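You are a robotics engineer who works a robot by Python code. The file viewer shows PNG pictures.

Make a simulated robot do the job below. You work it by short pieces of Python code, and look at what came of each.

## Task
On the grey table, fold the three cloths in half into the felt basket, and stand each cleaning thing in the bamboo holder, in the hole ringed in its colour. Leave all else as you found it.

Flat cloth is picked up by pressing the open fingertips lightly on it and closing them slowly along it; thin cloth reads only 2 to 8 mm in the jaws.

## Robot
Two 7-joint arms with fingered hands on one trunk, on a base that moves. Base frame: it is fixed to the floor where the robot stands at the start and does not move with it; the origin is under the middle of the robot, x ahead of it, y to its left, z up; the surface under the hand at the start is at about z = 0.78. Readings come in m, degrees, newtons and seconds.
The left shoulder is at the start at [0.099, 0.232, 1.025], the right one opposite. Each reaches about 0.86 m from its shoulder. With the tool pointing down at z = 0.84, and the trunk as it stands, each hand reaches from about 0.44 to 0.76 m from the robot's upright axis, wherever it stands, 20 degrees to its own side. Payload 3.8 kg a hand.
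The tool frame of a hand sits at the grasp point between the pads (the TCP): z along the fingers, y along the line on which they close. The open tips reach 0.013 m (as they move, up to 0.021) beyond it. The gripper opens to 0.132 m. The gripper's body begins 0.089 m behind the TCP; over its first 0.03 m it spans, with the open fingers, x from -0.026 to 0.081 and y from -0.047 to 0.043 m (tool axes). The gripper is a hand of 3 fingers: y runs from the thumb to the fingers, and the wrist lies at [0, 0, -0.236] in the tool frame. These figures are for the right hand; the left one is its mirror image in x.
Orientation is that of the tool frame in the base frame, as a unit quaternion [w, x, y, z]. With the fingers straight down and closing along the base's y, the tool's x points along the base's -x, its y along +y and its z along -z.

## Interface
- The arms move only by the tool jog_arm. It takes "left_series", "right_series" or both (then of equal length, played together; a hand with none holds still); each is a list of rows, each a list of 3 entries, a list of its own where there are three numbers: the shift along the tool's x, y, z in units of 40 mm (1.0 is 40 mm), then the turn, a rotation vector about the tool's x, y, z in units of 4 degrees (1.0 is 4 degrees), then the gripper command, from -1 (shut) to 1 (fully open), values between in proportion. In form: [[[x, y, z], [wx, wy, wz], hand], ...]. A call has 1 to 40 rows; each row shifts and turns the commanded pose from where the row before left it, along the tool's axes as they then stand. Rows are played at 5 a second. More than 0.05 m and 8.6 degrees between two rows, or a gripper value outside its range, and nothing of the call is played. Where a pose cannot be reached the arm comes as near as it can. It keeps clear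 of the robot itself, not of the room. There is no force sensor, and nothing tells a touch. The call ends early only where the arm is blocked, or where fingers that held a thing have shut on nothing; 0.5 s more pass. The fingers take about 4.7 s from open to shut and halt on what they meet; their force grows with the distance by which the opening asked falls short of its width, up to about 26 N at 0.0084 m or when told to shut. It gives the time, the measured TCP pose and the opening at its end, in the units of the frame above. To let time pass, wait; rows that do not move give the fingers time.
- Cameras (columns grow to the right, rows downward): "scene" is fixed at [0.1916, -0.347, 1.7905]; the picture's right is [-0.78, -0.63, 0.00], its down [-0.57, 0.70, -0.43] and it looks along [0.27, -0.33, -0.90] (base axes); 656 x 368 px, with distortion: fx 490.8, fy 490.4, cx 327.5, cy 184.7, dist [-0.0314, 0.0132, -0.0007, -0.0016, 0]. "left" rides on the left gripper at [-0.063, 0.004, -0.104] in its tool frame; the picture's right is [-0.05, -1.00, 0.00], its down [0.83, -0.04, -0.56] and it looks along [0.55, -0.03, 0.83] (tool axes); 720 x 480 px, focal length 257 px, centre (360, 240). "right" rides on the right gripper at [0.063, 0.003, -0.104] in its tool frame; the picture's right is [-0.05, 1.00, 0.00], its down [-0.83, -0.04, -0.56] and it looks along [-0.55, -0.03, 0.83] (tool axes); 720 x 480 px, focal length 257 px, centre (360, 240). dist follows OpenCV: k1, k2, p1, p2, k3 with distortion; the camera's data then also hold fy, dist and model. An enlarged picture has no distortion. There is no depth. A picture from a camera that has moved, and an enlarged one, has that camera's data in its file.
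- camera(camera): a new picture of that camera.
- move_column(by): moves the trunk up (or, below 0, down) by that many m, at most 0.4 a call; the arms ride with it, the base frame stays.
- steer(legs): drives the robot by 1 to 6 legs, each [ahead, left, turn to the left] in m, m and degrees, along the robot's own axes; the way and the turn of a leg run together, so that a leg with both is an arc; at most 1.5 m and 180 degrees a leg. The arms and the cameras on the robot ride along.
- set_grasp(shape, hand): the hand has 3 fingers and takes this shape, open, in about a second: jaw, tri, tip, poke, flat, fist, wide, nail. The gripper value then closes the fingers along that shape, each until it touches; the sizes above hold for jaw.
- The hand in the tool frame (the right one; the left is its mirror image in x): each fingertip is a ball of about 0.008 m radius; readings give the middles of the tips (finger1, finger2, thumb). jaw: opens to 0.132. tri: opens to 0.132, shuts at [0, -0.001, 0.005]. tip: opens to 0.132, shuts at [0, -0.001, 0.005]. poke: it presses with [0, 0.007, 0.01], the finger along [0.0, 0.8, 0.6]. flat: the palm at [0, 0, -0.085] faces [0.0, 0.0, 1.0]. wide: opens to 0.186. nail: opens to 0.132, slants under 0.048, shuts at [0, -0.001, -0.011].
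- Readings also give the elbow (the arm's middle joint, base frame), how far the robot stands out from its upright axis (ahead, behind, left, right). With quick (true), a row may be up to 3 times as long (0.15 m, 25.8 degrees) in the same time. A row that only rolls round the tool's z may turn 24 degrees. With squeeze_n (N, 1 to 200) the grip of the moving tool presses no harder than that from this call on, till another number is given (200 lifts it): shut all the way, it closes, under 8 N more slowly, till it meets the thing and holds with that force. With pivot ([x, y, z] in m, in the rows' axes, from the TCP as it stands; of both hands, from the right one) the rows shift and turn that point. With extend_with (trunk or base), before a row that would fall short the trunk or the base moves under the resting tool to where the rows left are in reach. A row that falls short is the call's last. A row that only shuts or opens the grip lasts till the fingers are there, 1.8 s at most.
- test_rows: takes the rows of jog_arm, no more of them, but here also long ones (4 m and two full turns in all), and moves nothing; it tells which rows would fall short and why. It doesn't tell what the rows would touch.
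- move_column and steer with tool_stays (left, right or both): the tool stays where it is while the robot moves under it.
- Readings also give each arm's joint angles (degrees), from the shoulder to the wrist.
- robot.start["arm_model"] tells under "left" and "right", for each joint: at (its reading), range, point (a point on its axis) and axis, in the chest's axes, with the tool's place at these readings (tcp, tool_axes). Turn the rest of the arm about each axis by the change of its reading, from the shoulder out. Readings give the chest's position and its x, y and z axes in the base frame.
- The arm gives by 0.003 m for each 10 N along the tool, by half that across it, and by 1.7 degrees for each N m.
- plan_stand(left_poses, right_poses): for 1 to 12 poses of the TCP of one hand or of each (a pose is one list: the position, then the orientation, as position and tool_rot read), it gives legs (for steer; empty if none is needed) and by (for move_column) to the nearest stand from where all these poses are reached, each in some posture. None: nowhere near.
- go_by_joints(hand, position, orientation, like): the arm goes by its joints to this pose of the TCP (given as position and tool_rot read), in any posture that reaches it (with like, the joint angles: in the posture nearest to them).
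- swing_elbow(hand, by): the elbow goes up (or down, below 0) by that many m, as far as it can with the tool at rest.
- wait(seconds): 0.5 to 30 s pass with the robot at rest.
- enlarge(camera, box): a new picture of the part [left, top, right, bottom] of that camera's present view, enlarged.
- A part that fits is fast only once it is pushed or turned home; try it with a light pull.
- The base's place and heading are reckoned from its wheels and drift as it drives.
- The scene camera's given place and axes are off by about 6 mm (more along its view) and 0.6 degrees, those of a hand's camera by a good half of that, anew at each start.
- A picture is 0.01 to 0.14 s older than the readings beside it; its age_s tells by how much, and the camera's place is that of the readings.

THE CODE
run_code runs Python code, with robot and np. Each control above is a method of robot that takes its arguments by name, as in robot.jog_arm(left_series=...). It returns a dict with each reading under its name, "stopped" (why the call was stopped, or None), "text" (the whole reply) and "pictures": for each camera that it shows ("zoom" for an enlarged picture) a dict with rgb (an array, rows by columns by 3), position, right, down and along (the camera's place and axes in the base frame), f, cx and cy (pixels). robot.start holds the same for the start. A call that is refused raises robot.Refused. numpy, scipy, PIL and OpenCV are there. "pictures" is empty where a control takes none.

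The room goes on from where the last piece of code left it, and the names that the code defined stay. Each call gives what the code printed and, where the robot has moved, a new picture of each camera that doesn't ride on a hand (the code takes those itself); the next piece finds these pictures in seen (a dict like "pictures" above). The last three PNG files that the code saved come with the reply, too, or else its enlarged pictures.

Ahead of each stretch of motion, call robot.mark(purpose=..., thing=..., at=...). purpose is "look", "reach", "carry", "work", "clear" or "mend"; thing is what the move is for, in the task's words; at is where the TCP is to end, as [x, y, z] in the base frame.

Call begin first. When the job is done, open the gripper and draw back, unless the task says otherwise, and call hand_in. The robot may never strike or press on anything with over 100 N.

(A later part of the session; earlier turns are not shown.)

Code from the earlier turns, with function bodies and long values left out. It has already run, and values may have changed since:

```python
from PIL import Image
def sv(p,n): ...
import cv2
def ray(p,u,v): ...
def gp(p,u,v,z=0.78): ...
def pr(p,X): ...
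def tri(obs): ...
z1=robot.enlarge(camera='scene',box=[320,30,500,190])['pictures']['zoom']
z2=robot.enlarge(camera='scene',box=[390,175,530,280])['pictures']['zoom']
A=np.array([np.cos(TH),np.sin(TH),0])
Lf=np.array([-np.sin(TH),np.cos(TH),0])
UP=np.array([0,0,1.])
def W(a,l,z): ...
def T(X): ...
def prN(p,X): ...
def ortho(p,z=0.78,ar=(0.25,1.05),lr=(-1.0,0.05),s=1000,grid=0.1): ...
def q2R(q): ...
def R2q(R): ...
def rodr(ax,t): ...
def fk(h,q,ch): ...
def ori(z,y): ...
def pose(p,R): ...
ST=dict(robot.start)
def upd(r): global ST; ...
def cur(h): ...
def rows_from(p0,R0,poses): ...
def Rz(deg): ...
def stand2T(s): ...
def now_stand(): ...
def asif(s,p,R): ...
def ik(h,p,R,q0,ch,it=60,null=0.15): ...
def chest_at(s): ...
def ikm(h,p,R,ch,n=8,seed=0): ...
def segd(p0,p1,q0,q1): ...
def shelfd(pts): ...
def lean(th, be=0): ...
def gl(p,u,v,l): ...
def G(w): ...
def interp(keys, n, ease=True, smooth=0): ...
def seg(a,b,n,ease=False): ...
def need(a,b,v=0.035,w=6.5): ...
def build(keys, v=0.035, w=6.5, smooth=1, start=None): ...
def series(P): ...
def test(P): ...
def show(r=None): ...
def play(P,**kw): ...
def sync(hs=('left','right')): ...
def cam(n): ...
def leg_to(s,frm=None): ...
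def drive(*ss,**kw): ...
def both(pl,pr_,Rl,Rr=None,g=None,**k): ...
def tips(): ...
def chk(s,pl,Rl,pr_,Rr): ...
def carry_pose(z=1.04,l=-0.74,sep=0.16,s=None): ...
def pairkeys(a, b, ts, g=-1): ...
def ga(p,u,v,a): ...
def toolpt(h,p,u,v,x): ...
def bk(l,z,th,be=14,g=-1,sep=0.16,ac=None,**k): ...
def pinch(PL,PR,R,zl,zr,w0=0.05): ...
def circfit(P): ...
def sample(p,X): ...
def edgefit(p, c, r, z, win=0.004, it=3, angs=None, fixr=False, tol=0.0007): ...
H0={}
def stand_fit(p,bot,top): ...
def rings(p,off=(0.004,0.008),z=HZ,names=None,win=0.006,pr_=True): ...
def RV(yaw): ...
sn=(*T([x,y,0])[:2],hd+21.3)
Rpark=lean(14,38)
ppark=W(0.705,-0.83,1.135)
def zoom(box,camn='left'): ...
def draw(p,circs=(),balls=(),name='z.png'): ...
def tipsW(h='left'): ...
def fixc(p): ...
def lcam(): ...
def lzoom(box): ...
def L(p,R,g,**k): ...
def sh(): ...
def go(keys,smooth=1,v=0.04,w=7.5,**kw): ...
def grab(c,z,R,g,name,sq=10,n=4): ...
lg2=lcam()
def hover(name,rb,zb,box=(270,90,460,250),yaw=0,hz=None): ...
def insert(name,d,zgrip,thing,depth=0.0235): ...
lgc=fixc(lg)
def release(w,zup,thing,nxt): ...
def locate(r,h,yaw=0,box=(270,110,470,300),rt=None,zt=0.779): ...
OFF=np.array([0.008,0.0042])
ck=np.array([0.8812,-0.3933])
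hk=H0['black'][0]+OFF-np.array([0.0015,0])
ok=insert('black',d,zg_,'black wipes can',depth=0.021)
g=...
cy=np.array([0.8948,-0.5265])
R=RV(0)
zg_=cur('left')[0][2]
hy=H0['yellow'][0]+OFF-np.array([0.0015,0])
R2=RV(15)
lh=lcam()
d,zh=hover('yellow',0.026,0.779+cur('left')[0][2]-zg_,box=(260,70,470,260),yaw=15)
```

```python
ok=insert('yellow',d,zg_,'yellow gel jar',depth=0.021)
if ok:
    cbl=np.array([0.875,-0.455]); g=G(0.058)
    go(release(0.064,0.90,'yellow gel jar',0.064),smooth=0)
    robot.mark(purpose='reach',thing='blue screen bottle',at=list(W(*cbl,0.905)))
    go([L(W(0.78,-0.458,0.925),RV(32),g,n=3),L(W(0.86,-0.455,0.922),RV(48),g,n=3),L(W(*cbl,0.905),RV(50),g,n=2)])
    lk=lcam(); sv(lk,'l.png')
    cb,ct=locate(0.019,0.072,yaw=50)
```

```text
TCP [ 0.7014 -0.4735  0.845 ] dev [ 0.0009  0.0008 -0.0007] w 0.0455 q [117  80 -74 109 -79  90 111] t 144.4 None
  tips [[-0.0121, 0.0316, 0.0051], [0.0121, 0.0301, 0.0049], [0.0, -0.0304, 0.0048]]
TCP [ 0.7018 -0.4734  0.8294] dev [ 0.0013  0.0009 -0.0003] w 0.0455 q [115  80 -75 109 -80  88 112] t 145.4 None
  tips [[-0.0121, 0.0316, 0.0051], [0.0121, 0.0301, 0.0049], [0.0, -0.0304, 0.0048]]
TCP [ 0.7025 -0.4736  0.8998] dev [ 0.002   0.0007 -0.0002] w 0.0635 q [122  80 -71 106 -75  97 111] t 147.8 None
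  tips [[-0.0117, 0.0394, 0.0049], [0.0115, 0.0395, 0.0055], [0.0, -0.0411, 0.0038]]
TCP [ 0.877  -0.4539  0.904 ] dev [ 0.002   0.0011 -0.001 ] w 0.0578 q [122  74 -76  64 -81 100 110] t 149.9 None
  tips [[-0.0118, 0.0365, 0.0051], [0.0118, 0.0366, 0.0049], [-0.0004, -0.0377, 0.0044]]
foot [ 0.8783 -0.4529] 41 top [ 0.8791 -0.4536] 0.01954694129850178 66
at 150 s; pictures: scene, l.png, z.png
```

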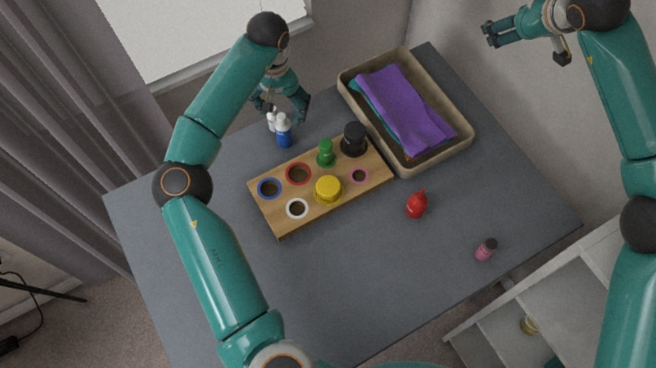

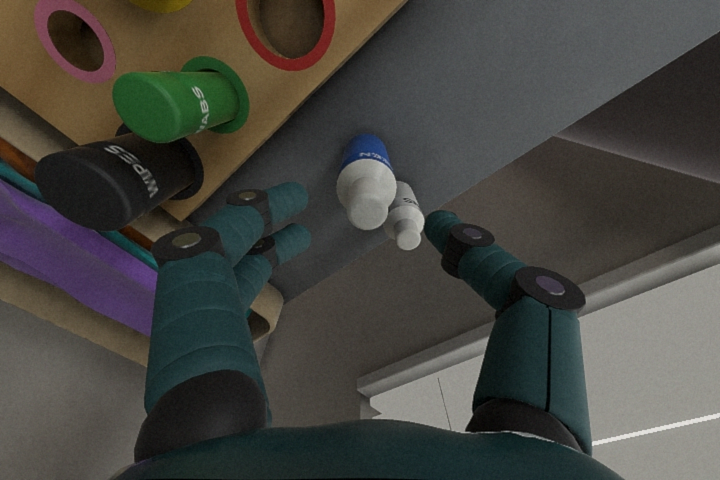

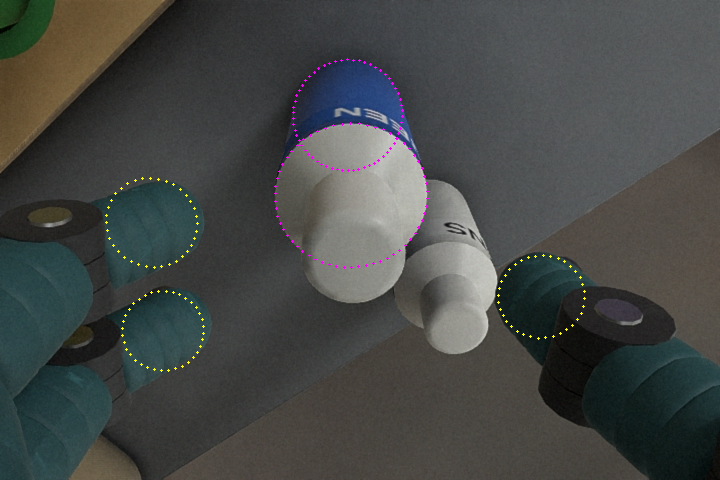

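```python
# white bottle's place from this picture
zw=lzoom((370,165,445,265)); cw,rw,n=edgefit(zw,T(gp(lk,406,219,0.832))[:2],0.016,0.832,win=0.004); print('white shoulder',cw,rw,n,'cap top',T(gp(lk,408,241,0.855)))
cbl=np.array([0.8770,-0.4540]); R=RV(50)
grab(cbl,0.845,R,g,'blue screen bottle',n=5)
zg_=cur('left')[0][2]
assert ST['left_width']>0.025
hb=H0['blue'][0]+np.array([0.0075,0.003]); R2=RV(30)
robot.mark(purpose='carry',thing='blue screen bottle',at=list(W(*hb,zg_+0.008)))
go([L(W(0.873,-0.451,zg_+0.045),R,-1,n=3),L(W(0.83,-0.405,zg_+0.056),RV(42),-1,n=2),L(W(*hb,zg_+0.04),R2,-1,n=3)])
lh=lcam(); sv(lh,'l.png')
d,zh=hover('blue',0.019,0.779+cur('left')[0][2]-zg_,box=(260,70,470,260),yaw=30)
```

```text
white shoulder [ 0.9266 -0.4508] 0.015535049283895338 39 cap top [ 0.9277 -0.4522  0.855 ]
TCP [ 0.8781 -0.4535  0.8444] dev [ 0.0011  0.0005 -0.0006] w 0.0304 q [116  74 -76  68 -82  93 112] t 153.5 None
  tips [[-0.0121, 0.0242, 0.0063], [0.0123, 0.0216, 0.0052], [-0.0007, -0.025, 0.0036]]
TCP [ 0.776  -0.3642  0.8838] dev [ 0.0017  0.0012 -0.0006] w 0.0295 q [114  97 -71 105 -76  94 107] t 155.5 None
  tips [[-0.0115, 0.0233, 0.0068], [0.0118, 0.0208, 0.0052], [-0.0007, -0.025, 0.0036]]
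   blue off [0.0066 0.0044] ro 0.0273/0.0275 ri 0.0208/0.0208 59 57
tcp [ 0.776  -0.3642] foot [ 0.7764 -0.3633] 51 hole [ 0.7734 -0.364 ] outer [ 0.7734 -0.3639] inner [ 0.7735 -0.3641] shift [-0.003  -0.0007]
at 156 s; pictures: scene, l.png, z.png
```

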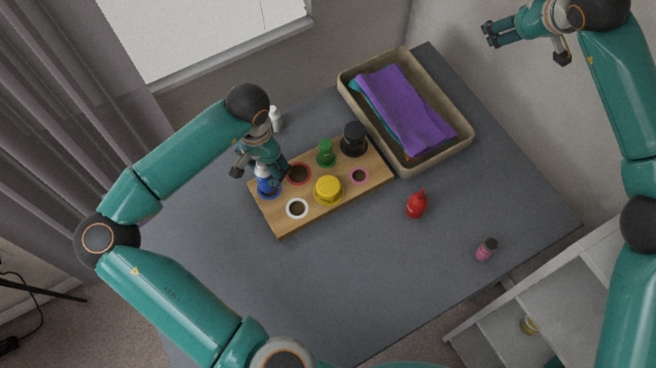

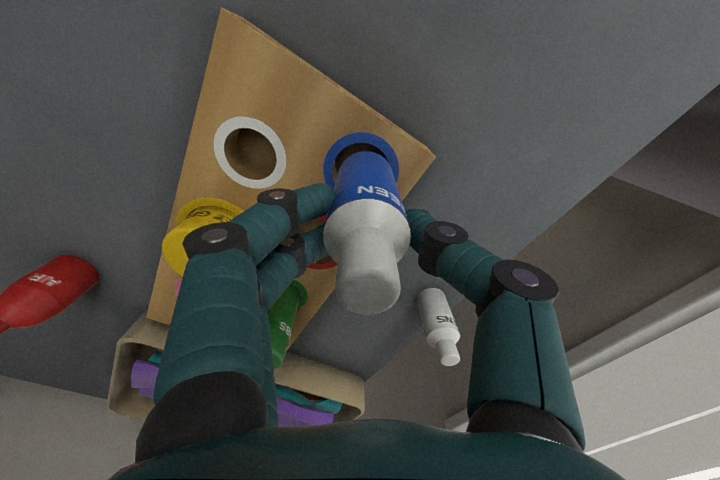

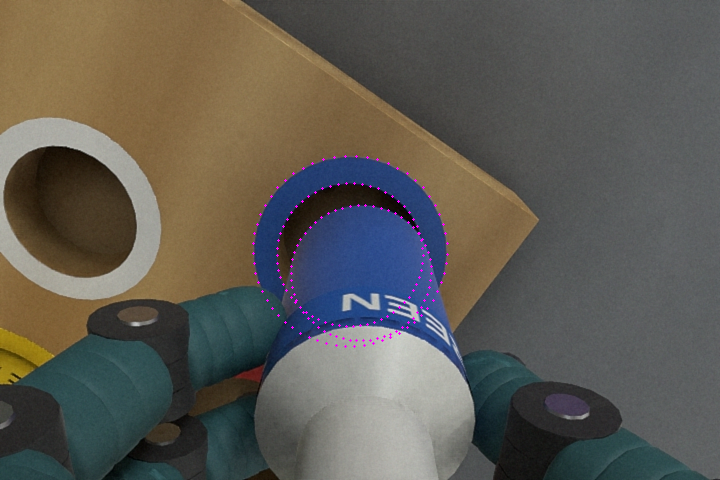

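```python
ok=insert('blue',d,zg_,'blue screen bottle',depth=0.021)
if ok:
    cw=np.array([0.9255,-0.4525]); g=G(0.052)
    go(release(0.05,0.92,'blue screen bottle',0.052),smooth=0)
    robot.mark(purpose='reach',thing='white lens bottle',at=list(W(*cw,0.875)))
    go([L(W(0.83,-0.40,0.92),RV(18),g,n=2),L(W(0.91,-0.445,0.895),RV(2),g,n=3),L(W(*cw,0.875),RV(0),g,n=2)])
    lk=lcam(); sv(lk,'l.png')
    cb,ct=locate(0.016,0.053,yaw=0)
```

```text
TCP [ 0.7724 -0.3652  0.8664] dev [ 0.0011  0.001  -0.001 ] w 0.0295 q [112  98 -71 106 -76  92 107] t 156.7 None
  tips [[-0.0115, 0.0233, 0.0068], [0.0118, 0.0208, 0.0052], [-0.0007, -0.025, 0.0036]]
TCP [ 0.773  -0.3653  0.8515] dev [0.0017 0.0009 0.0001] w 0.0295 q [114  98 -76 107 -77  89 107] t 157.6 None
  tips [[-0.0115, 0.0233, 0.0068], [0.0118, 0.0208, 0.0052], [-0.0007, -0.025, 0.0036]]
TCP [ 0.7727 -0.3646  0.9198] dev [ 0.0014  0.0015 -0.0002] w 0.0515 q [119  97 -71 103 -74  99 107] t 159.9 None
  tips [[-0.0117, 0.0336, 0.0059], [0.0118, 0.0337, 0.0044], [-0.0003, -0.0351, 0.0039]]
TCP [ 0.9268 -0.4523  0.8737] dev [ 0.0013  0.0002 -0.0013] w 0.0515 q [119  67 -75  46 -85  98  48] t 161.7 None
  tips [[-0.0117, 0.0336, 0.0059], [0.0118, 0.0337, 0.0044], [-0.0003, -0.0351, 0.0039]]
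foot [ 0.9264 -0.4533] 47 top [ 0.9259 -0.4532] 0.01612078714688398 55
at 162 s; pictures: scene, l.png, z.png
```

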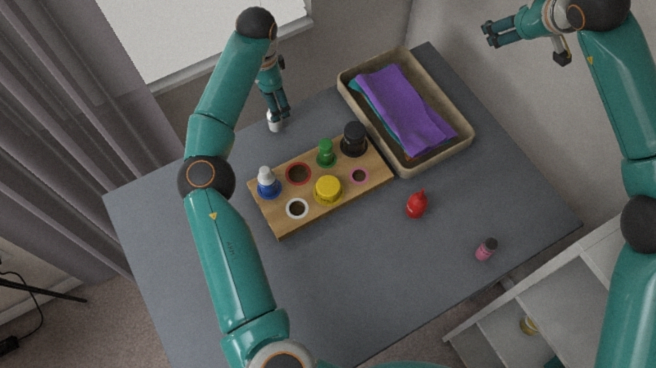

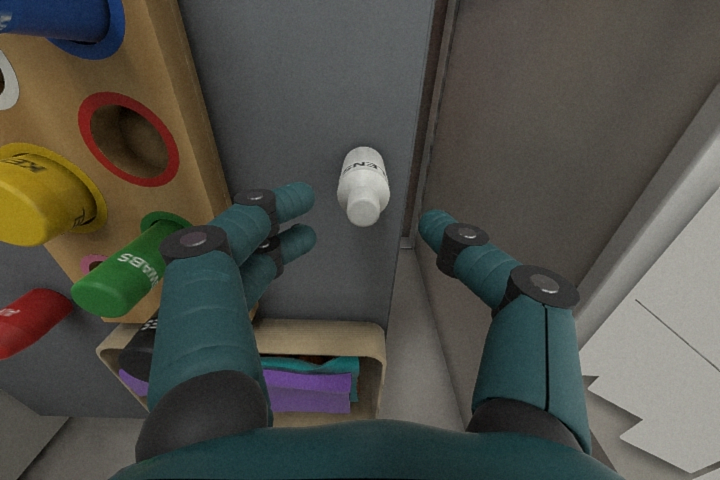

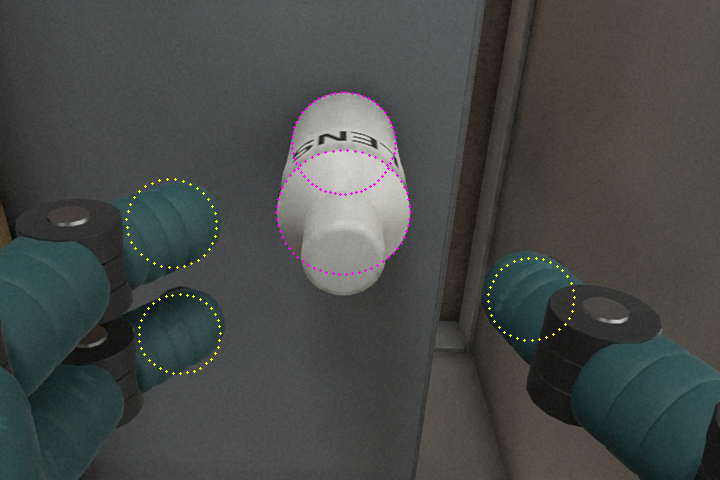

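```python
cw=np.array([0.9250,-0.4536]); R=RV(0)
grab(cw,0.8265,R,g,'white lens bottle',n=5)
zg_=cur('left')[0][2]
assert ST['left_width']>0.018
hw=H0['white'][0]+np.array([0.0045,0.003]); R2=RV(-22)
robot.mark(purpose='carry',thing='white lens bottle',at=list(W(*hw,zg_+0.008)))
go([L(W(0.915,-0.452,zg_+0.05),R,-1,n=3),L(W(0.84,-0.446,zg_+0.072),RV(-6),-1,n=2),L(W(0.765,-0.432,zg_+0.072),RV(-15),-1,n=2),L(W(hw[0]+0.004,hw[1]-0.002,zg_+0.056),R2,-1,n=3),L(W(*hw,zg_+0.04),R2,-1,n=2)])
lh=lcam(); sv(lh,'l.png')
d,zh=hover('white',0.016,0.779+cur('left')[0][2]-zg_,box=(270,90,460,260),yaw=-22)
```

```text
TCP [ 0.9261 -0.4533  0.8256] dev [ 0.0011  0.0003 -0.0009] w 0.0247 q [114  67 -75  50 -85  92  50] t 165.5 None
  tips [[-0.0118, 0.0203, 0.0051], [0.012, 0.0185, 0.005], [-0.0001, -0.0214, 0.0035]]
TCP [ 0.7004 -0.395   0.8652] dev [ 0.0013  0.0009 -0.0004] w 0.0241 q [114  95 -70 118 -75  91  71] t 168.3 None
  tips [[-0.0126, 0.0187, 0.0049], [0.0119, 0.0186, 0.0041], [-0.0001, -0.0214, 0.0035]]
   white off [0.0054 0.0031] ro 0.0245/0.0247 ri 0.0173/0.0178 54 49
tcp [ 0.7004 -0.395 ] foot [ 0.7017 -0.3956] 46 hole [ 0.7001 -0.3958] outer [ 0.7001 -0.3961] inner [ 0.7001 -0.3956] shift [-0.0016 -0.0002]
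at 168 s; pictures: scene, l.png, z.png
```

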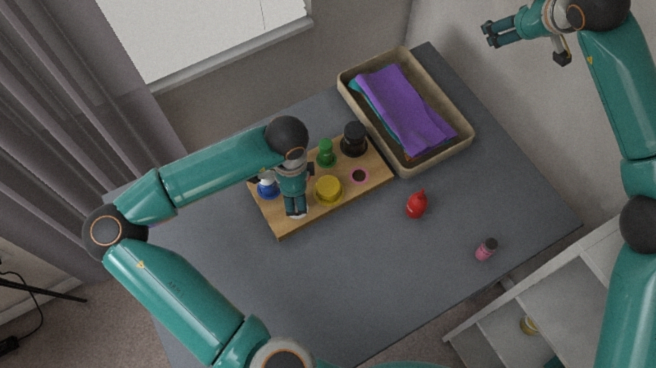

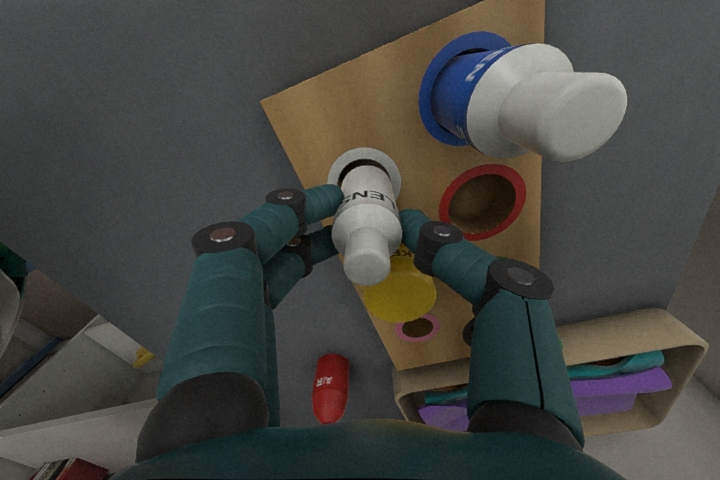

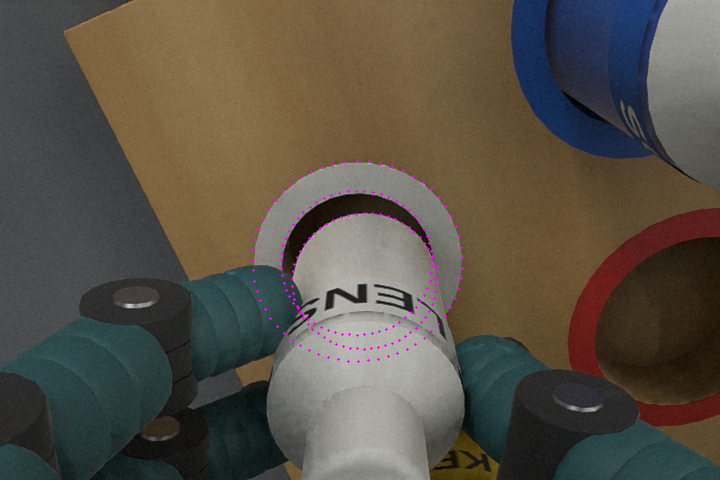

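```python
cr=np.array([0.575,-0.625]); g=G(0.064)
chk(sn,W(*cr,0.915),RV(-22),ppark,Rpark); chk(sn,W(*cr,0.83),RV(-22),ppark,Rpark)
ok=insert('white',d,zg_,'white lens bottle',depth=0.021)
if ok:
    go(release(0.044,0.895,'white lens bottle',0.055),smooth=0)
    robot.mark(purpose='reach',thing='red air blower',at=list(W(*cr,0.905)))
    go([L(W(0.64,-0.51,0.918),RV(-22),g,n=4),L(W(0.585,-0.61,0.918),RV(-22),g,n=3),L(W(*cr,0.905),RV(-22),g,n=2)])
    lk=lcam(); sv(lk,'l.png')
    cb,ct=locate(0.021,0.045,yaw=-22)
    zz=robot.enlarge(camera='scene',box=[385,170,450,235])['pictures']['zoom']
```

```text
err 0.000 0.000 [138.  51. -84.  93. -70.  91.  91.] [145.  36. -68.  41. -94.  80.  83.] arms 0.205 shelf 0.097 elb [ 0.3  -0.75  1.17]
err 0.000 0.000 [129.  50. -86.  98. -77.  84.  94.] [145.  36. -68.  41. -94.  80.  83.] arms 0.243 shelf 0.097 elb [ 0.3  -0.75  1.17]
TCP [ 0.6989 -0.3957  0.8482] dev [ 0.0013  0.0005 -0.0004] w 0.0241 q [112  94 -71 119 -77  89  71] t 169.5 None
  tips [[-0.0126, 0.0187, 0.0049], [0.0119, 0.0186, 0.0041], [-0.0001, -0.0214, 0.0035]]
TCP [ 0.6987 -0.3956  0.8326] dev [0.0011 0.0005 0.    ] w 0.0241 q [111  94 -72 120 -78  87  72] t 170.4 None
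  tips [[-0.0126, 0.0187, 0.0049], [0.0119, 0.0186, 0.0041], [-0.0001, -0.0214, 0.0035]]
TCP [ 0.6985 -0.3954  0.895 ] dev [0.0009 0.0008 0.    ] w 0.0542 q [116  94 -67 117 -73  96  70] t 172.6 None
  tips [[-0.0118, 0.0349, 0.0057], [0.0116, 0.0358, 0.0046], [-0.0001, -0.0365, 0.004]]
TCP [ 0.5757 -0.6241  0.9056] dev [0.0007 0.0009 0.0006] w 0.0635 q [129  50 -72  94 -77  98  93] t 174.9 None
  tips [[-0.0115, 0.0401, 0.0048], [0.0124, 0.0404, 0.0052], [-0.0008, -0.0418, 0.0037]]
foot [ 0.5789 -0.6245] 44 top [ 0.5789 -0.6238] 0.020835110914707737 55
at 175 s; pictures: scene, l.png, z.png
```

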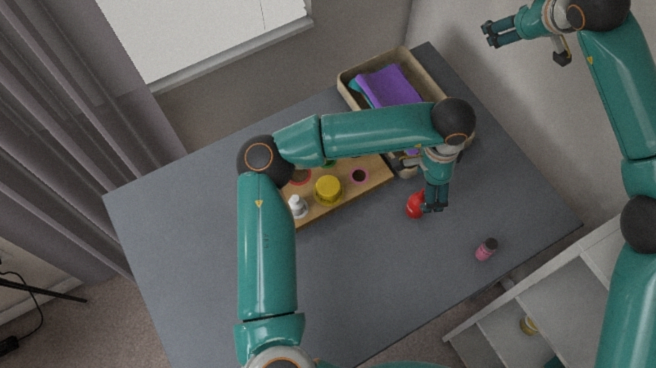

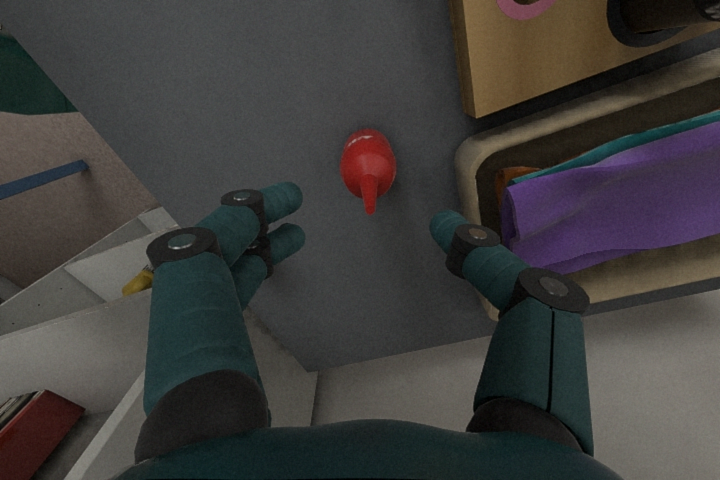

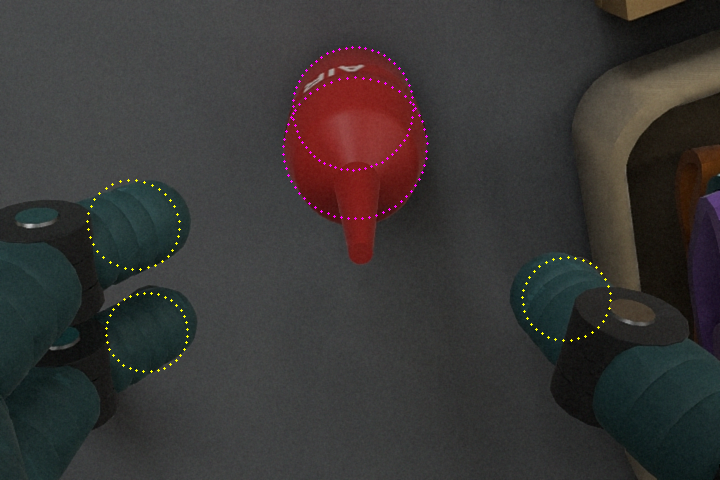

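```python
def elev(p,c,s=3000,h=0.125,w=0.04):
    o=T(p['position'])[:2]; d=np.array(c)-o; d/=np.linalg.norm(d); n=np.array([d[1],-d[0]])
    zz=h-np.arange(int((h+0.02)*s))/s; xx=-w+np.arange(int(2*w*s))/s
    q=np.array(c)[None,None]+xx[None,:,None]*n; X=q[...,0:1]*A+q[...,1:2]*Lf+UP*(0.779+zz[:,None,None])
    im=np.nan_to_num(sample(p,X)).astype(np.uint8).copy()
    for z in np.arange(0,h,0.01):
        y=int((h-z)*s); cv2.line(im,(0,y),(25,y),(255,255,0),1); cv2.putText(im,'%d'%round(z*1000),(27,y+4),0,0.35,(255,255,0),1)
    return im
ims=[elev(lh,(0.579,-0.6245)),elev(lg2,(0.579,-0.6245)),elev(lg2,(0.422,-0.692)),elev(lgc,(0.422,-0.692)),elev(z2,(0.4147,-0.696))]
Image.fromarray(np.hstack(ims)).save('z.png')
```

```text
at 175 s; pictures: z.png
```

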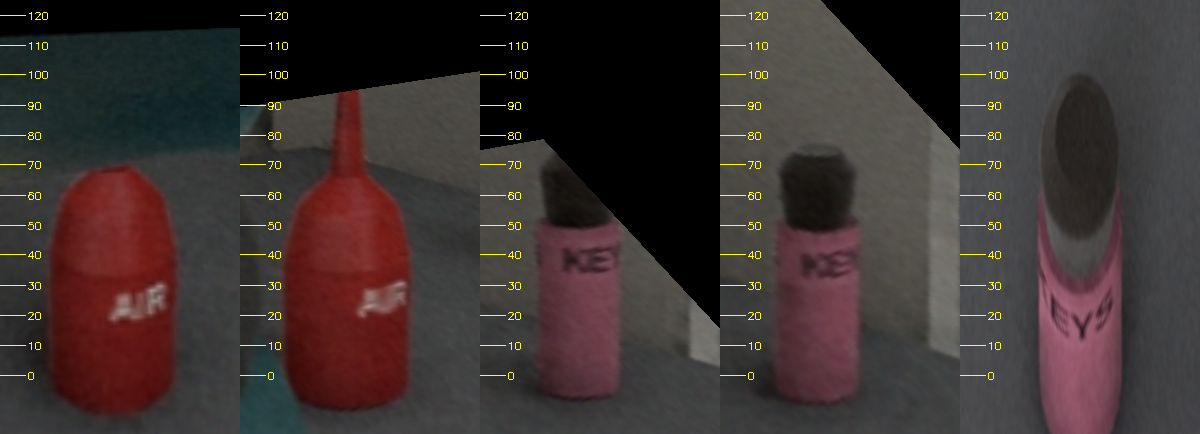

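```python
cr=np.array([0.5782,-0.6250]); R=RV(-22)
grab(cr,0.820,R,g,'red air blower',n=5,sq=8)
zg_=cur('left')[0][2]
assert ST['left_width']>0.025
hr_=H0['red'][0]+np.array([0.0052,0.003]); R2=RV(-10)
robot.mark(purpose='carry',thing='red air blower',at=list(W(*hr_,zg_+0.008)))
go([L(W(0.585,-0.612,zg_+0.06),R,-1,n=3),L(W(0.64,-0.53,zg_+0.10),RV(-18),-1,n=3),L(W(0.73,-0.452,zg_+0.104),RV(-12),-1,n=3),L(W(hr_[0]-0.001,hr_[1],zg_+0.088),R2,-1,n=2),L(W(*hr_,zg_+0.04),R2,-1,n=3)])
lh=lcam(); sv(lh,'l.png')
d,zh=hover('red',0.0205,0.779+0.002+cur('left')[0][2]-zg_,box=(270,80,460,260),yaw=-10)
```

```text
TCP [ 0.5788 -0.6241  0.82  ] dev [0.0006 0.0009 0.    ] w 0.0346 q [121  49 -77  98 -84  89  94] t 178.5 None
  tips [[-0.0117, 0.0262, 0.0057], [0.0121, 0.025, 0.0051], [0.0006, -0.0264, 0.0044]]
TCP [ 0.7739 -0.4372  0.8592] dev [ 0.0013  0.0009 -0.0008] w 0.0346 q [115  85 -73  98 -79  92  72] t 181.9 None
  tips [[-0.0117, 0.0262, 0.0057], [0.0121, 0.025, 0.0051], [0.0006, -0.0264, 0.0044]]
   red off [0.006  0.0044] ro 0.0294/0.0296 ri 0.0226/0.0229 50 50
tcp [ 0.7739 -0.4372] foot [ 0.7739 -0.4357] 51 hole [ 0.7733 -0.4366] outer [ 0.7733 -0.4367] inner [ 0.7733 -0.4365] shift [-0.0006 -0.0009]
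at 182 s; pictures: scene, l.png, z.png
```

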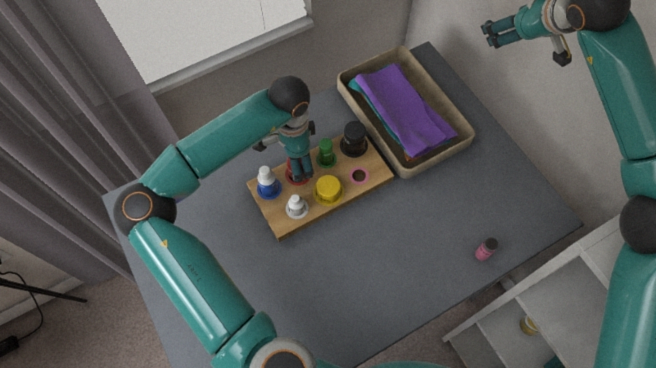

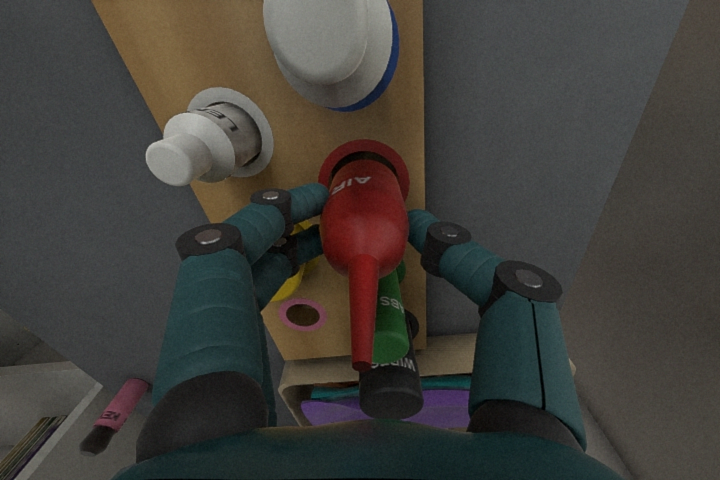

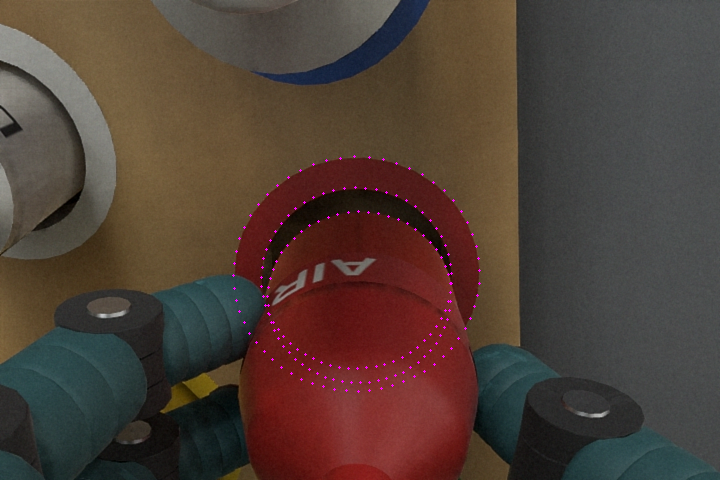

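```python
ok=insert('red',d,zg_,'red air blower',depth=0.021)
if ok: go(release(0.049,0.92,'red air blower',0.048),smooth=0)
cp=np.array([0.422,-0.692])
def RL(yaw,be): return RV(yaw)@rodr([0,1,0],np.radians(be))
print(T(RL(0,15)[:,2]))
for yaw,be in((-22,0),(-22,15),(-22,-15),(-45,0),(-45,-15)):
    R=RL(yaw,be); print(yaw,be,T(R[:,2]).round(2))
    for z in(0.88,0.825): chk(sn,W(*cp,z),R,ppark,Rpark)
```

```text
TCP [ 0.7736 -0.4383  0.8424] dev [ 0.0016  0.0006 -0.0006] w 0.0346 q [114  85 -74  99 -80  90  72] t 183.0 None
  tips [[-0.0117, 0.0262, 0.0057], [0.0121, 0.025, 0.0051], [0.0006, -0.0264, 0.0044]]
TCP [ 0.7729 -0.4381  0.8272] dev [0.001  0.0009 0.0002] w 0.0347 q [112  85 -74 100 -81  88  72] t 183.9 None
  tips [[-0.0117, 0.0262, 0.0057], [0.0121, 0.025, 0.0051], [0.0006, -0.0264, 0.0044]]
TCP [ 0.773  -0.4376  0.9196] dev [ 0.001   0.0014 -0.0004] w 0.0475 q [120  84 -69  95 -76 101  71] t 186.2 None
  tips [[-0.0116, 0.0324, 0.0067], [0.0119, 0.032, 0.0052], [0.0002, -0.0326, 0.0036]]
[-0.     -0.2588 -0.9659]
-22 0 [ 0.  0. -1.]
err 0.000 0.000 [140.  28. -83.  88. -71.  86. 108.] [145.  36. -68.  41. -94.  80.  83.] arms 0.128 shelf 0.097 elb [ 0.3  -0.75  1.17]
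err 0.000 0.000 [134.  27. -85.  90. -76.  82. 110.] [145.  36. -68.  41. -94.  80.  83.] arms 0.169 shelf 0.097 elb [ 0.3  -0.75  1.17]
-22 15 [-0.1  -0.24 -0.97]
err 0.000 0.000 [132.  38. -76. 103. -82.  77. 115.] [145.  36. -68.  41. -94.  80.  83.] arms 0.178 shelf 0.097 elb [ 0.3  -0.75  1.17]
err 0.000 0.000 [127.  36. -79. 105. -89.  73. 116.] [145.  36. -68.  41. -94.  80.  83.] arms 0.213 shelf 0.097 elb [ 0.3  -0.75  1.17]
-22 -15 [ 0.1   0.24 -0.97]
err 0.000 0.000 [145.  17. -92.  70. -61.  97. 100.] [145.  36. -68.  41. -94.  80.  83.] arms 0.104 shelf 0.097 elb [ 0.3  -0.75  1.17]
err 0.000 0.000 [140.  16. -93.  72. -65.  92. 101.] [145.  36. -68.  41. -94.  80.  83.] arms 0.151 shelf 0.097 elb [ 0.3  -0.75  1.17]
-45 0 [ 0.  0. -1.]
err 0.000 0.000 [139.  28. -82.  88. -72.  87.  85.] [145.  36. -68.  41. -94.  80.  83.] arms 0.128 shelf 0.097 elb [ 0.3  -0.75  1.17]
err 0.000 0.000 [134.  27. -84.  90. -77.  83.  87.] [145.  36. -68.  41. -94.  80.  83.] arms 0.169 shelf 0.097 elb [ 0.3  -0.75  1.17]
-45 -15 [ 0.18  0.18 -0.97]
err 0.000 0.000 [146.  17. -91.  75. -66.  96.  81.] [145.  36. -68.  41. -94.  80.  83.] arms 0.096 shelf 0.097 elb [ 0.3  -0.75  1.17]
err 0.000 0.000 [141.  16. -92.  77. -71.  92.  83.] [145.  36. -68.  41. -94.  80.  83.] arms 0.143 shelf 0.097 elb [ 0.3  -0.75  1.17]
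at 186 s; pictures: scene
```

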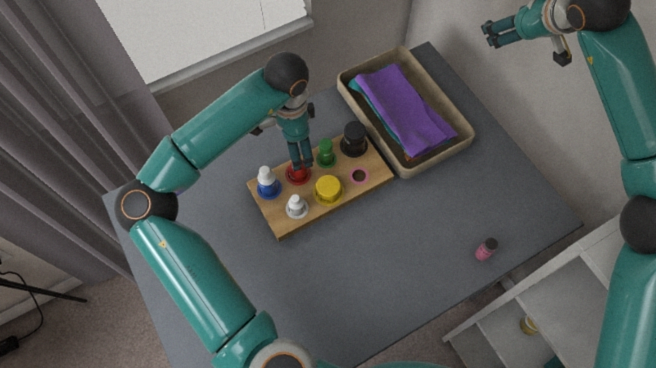

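```python
g=G(0.047); R=RV(-15)
robot.mark(purpose='reach',thing='pink keys brush',at=list(W(*cp,0.872)))
go([L(W(0.70,-0.48,0.922),RV(-11),g,n=3),L(W(0.47,-0.655,0.888),R,g,n=7),L(W(*cp,0.872),R,g,n=3)])
lk=lcam(); sv(lk,'l.png')
cb,ct=locate(0.0135,0.052,yaw=-15)
```

```text
TCP [ 0.4223 -0.6905  0.872 ] dev [0.0003 0.0015 0.    ] w 0.0464 q [133  27 -76  89 -78  92 118] t 189.5 None
  tips [[-0.0116, 0.0324, 0.0067], [0.0121, 0.0316, 0.0053], [0.0002, -0.0326, 0.0036]]
foot [ 0.4247 -0.6908] 47 top [ 0.4247 -0.6882] 0.013247726135460328 40
at 189 s; pictures: scene, l.png, z.png
```

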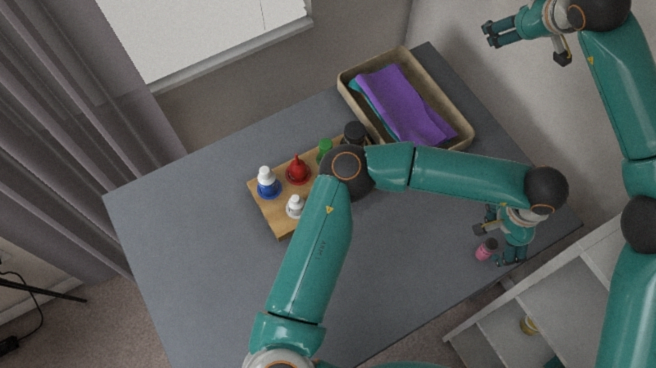

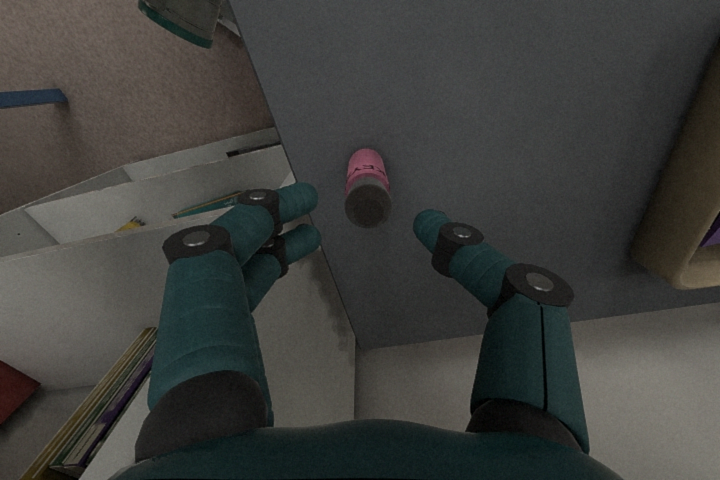

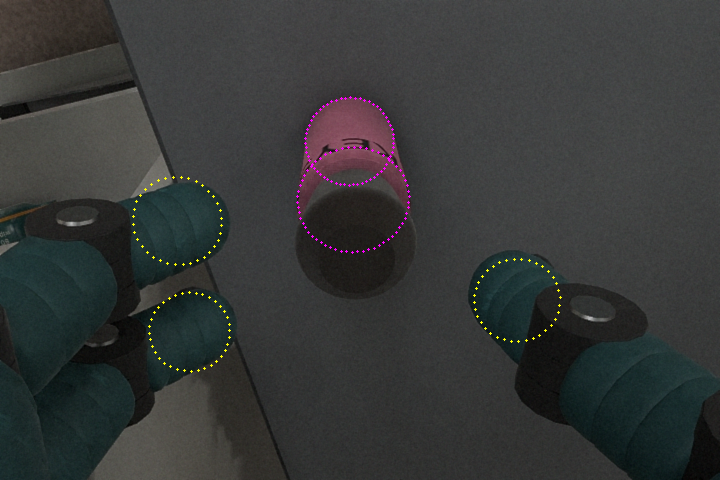

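```python
cp=np.array([0.4243,-0.6915])
grab(cp,0.825,R,g,'pink keys brush',n=5,sq=9)
zg_=cur('left')[0][2]
assert ST['left_width']>0.012
hp=H0['pink'][0]+np.array([0.0055,0.003]); R2=RV(-60)
robot.mark(purpose='carry',thing='pink keys brush',at=list(W(*hp,zg_+0.008)))
go([L(W(0.44,-0.68,zg_+0.04),R,-1,n=3),L(W(0.60,-0.595,zg_+0.068),RV(-45),-1,n=5),L(W(hp[0]-0.008,hp[1]-0.002,zg_+0.06),R2,-1,n=3),L(W(*hp,zg_+0.04),R2,-1,n=2)])
lh=lcam(); sv(lh,'l.png')
d,zh=hover('pink',0.0133,0.779+cur('left')[0][2]-zg_,box=(280,100,450,250),yaw=-60)
```

```text
TCP [ 0.4252 -0.6907  0.8252] dev [0.0009 0.0008 0.0002] w 0.0187 q [129  27 -78  90 -82  88 118] t 192.8 None
  tips [[-0.0116, 0.0191, 0.0057], [0.0115, 0.0177, 0.0056], [-0.0001, -0.0165, 0.0039]]
TCP [ 0.7023 -0.5522  0.8648] dev [ 0.001   0.0013 -0.0004] w 0.0175 q [119  66 -71  94 -81  96  37] t 196.0 None
  tips [[-0.0117, 0.0178, 0.0064], [0.0115, 0.0177, 0.0056], [-0.0001, -0.0165, 0.0039]]
   pink off [0.0048 0.0047] ro 0.0220/0.0222 ri 0.0150/0.0153 65 58
tcp [ 0.7023 -0.5522] foot [ 0.7011 -0.5518] 51 hole [ 0.7006 -0.5518] outer [ 0.7004 -0.5519] inner [ 0.7009 -0.5516] shift [-0.0005  0.    ]
at 196 s; pictures: scene, l.png, z.png
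```

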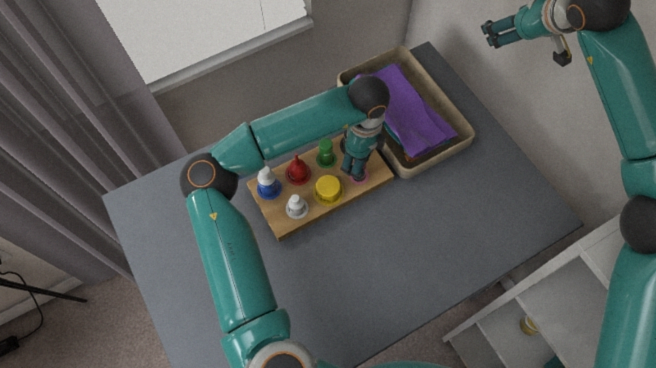

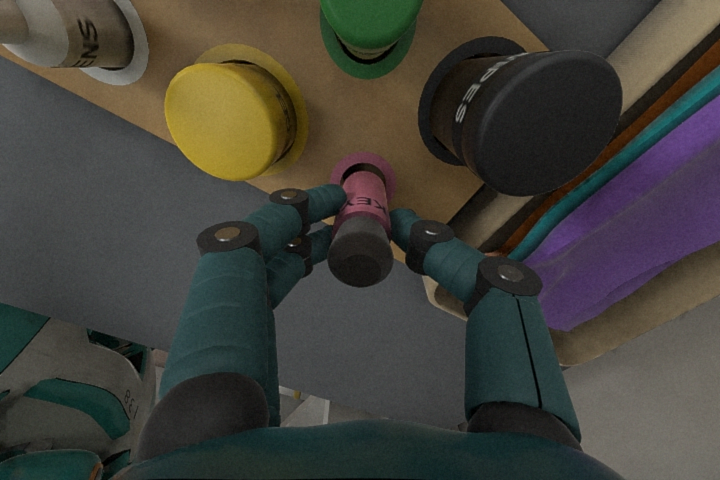

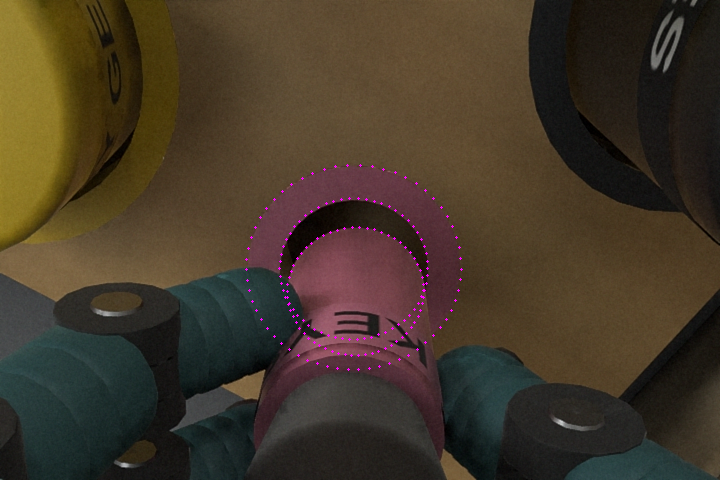

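```python
ok=insert('pink',d,zg_,'pink keys brush',depth=0.021)
if ok:
    keys=release(0.04,0.915,'pink keys brush',0.055)
    pe=W(0.66,-0.26,0.98)
    robot.mark(purpose='clear',thing='pink keys brush',at=list(pe))
    keys+=[dict(left=(W(0.68,-0.48,0.965),RV(-55),G(0.08)),right=(ppark,Rpark,G(0.075)),n=3),dict(left=(pe,RV(-40),1.0),right=(ppark,Rpark,1.0),n=8)]
    go(keys,smooth=0); show()
    zf=robot.enlarge(camera='scene',box=[230,35,490,250])['pictures']['zoom']; sv(zf,'z.png')
    lf_=lcam(); sv(lf_,'l.png'); rf=cam('right'); sv(rf,'r.png')
```

```text
TCP [ 0.7018 -0.5528  0.8477] dev [ 0.0009  0.0006 -0.0005] w 0.0175 q [118  66 -72  94 -82  94  37] t 197.2 None
  tips [[-0.0117, 0.0178, 0.0064], [0.0115, 0.0177, 0.0056], [-0.0001, -0.0165, 0.0039]]
TCP [ 0.7018 -0.553   0.8339] dev [0.001  0.0005 0.0017] w 0.0176 q [116  65 -72  95 -83  92  37] t 198.1 None
  tips [[-0.0117, 0.0178, 0.0064], [0.0115, 0.0177, 0.0056], [-0.0001, -0.0165, 0.0039]]
TCP [ 0.6613 -0.2589  0.9796] dev [ 0.0013  0.0011 -0.0004] w 0.1307 q [123 120 -60 125 -58 107  42] t 201.8 None
  tips [[-0.0119, 0.0737, 0.0051], [0.0122, 0.0742, 0.0051], [-0.0001, -0.0753, 0.0044]]
left T [ 0.6613 -0.2589  0.9796] dev [ 0.0013  0.0011 -0.0004] ang 0.2 w 0.1307 q [123 120 -60 125 -58 107  42] elb [0.6   0.016 1.113]
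right T [ 0.7049 -0.8301  1.1351] dev [-0.0001 -0.0001  0.0001] ang 0.2 w 0.1312 q [145  37 -67  42 -94  80  83] elb [ 0.3   -0.755  1.17 ]
t 201.8 stand [ 0.1613 -0.3222] -41.400000000000006 chest [ 0.202  -0.3578  1.0123] stopped None
at 202 s; pictures: scene, z.png, l.png, r.png
```

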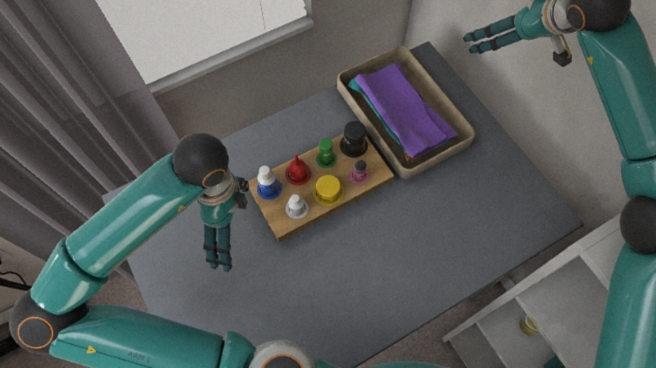

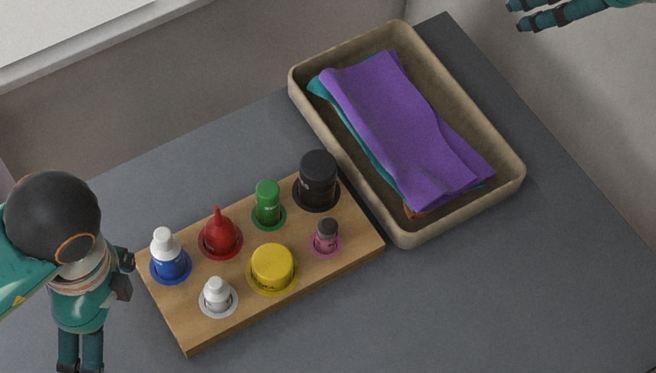

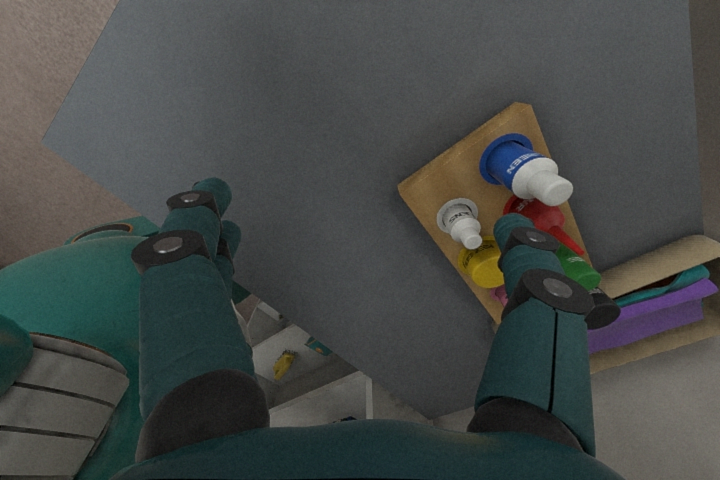

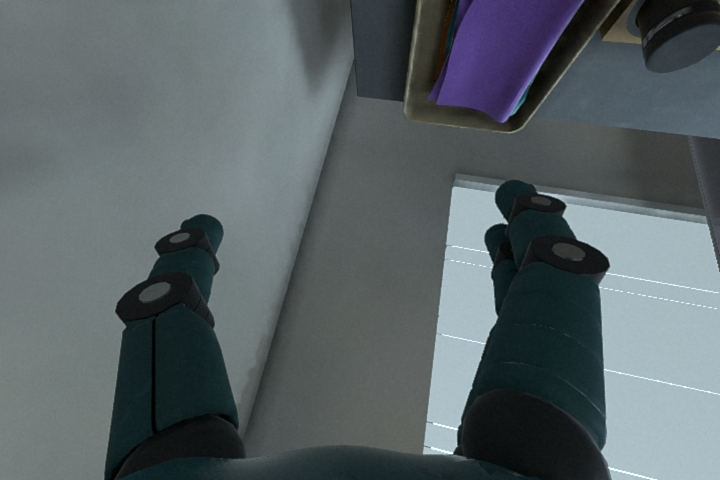

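```python
zb=robot.enlarge(camera='scene',box=[335,45,480,180])['pictures']['zoom']; sv(zb,'z.png')
ar,lr=(0.62,0.98),(-0.88,-0.62)
Image.fromarray(np.hstack([ortho(z1,0.82,ar,lr,1500,0.05),ortho(zb,0.82,ar,lr,1500,0.05)])).save('o.png')
zh=robot.enlarge(camera='scene',box=[240,110,400,245])['pictures']['zoom']; sv(zh,'l.png')
```

```text
at 202 s; pictures: z.png, o.png, l.png
```

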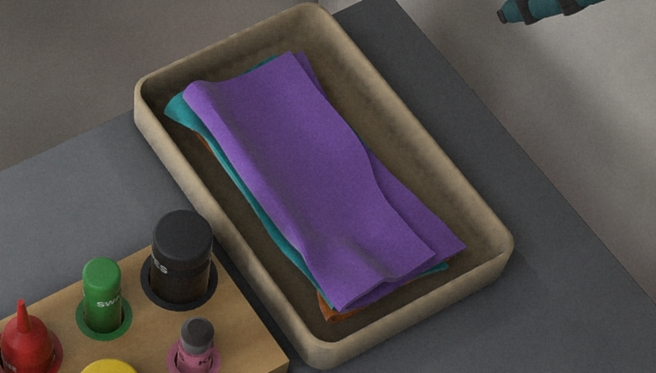

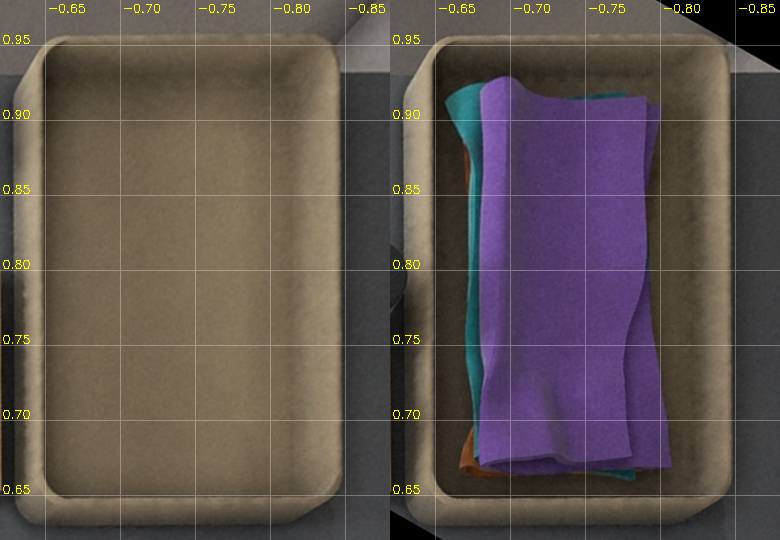

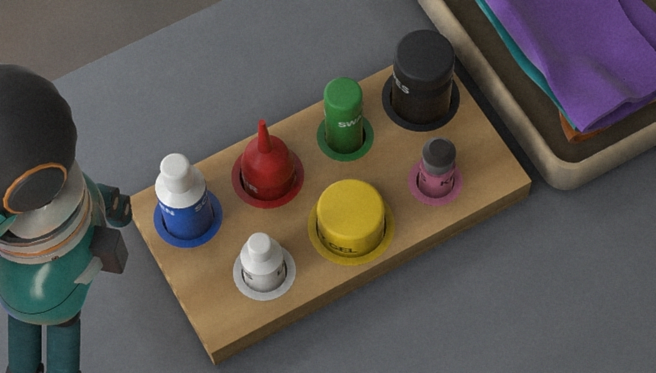

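Request:
hand_in()

```text
Handed in.
```

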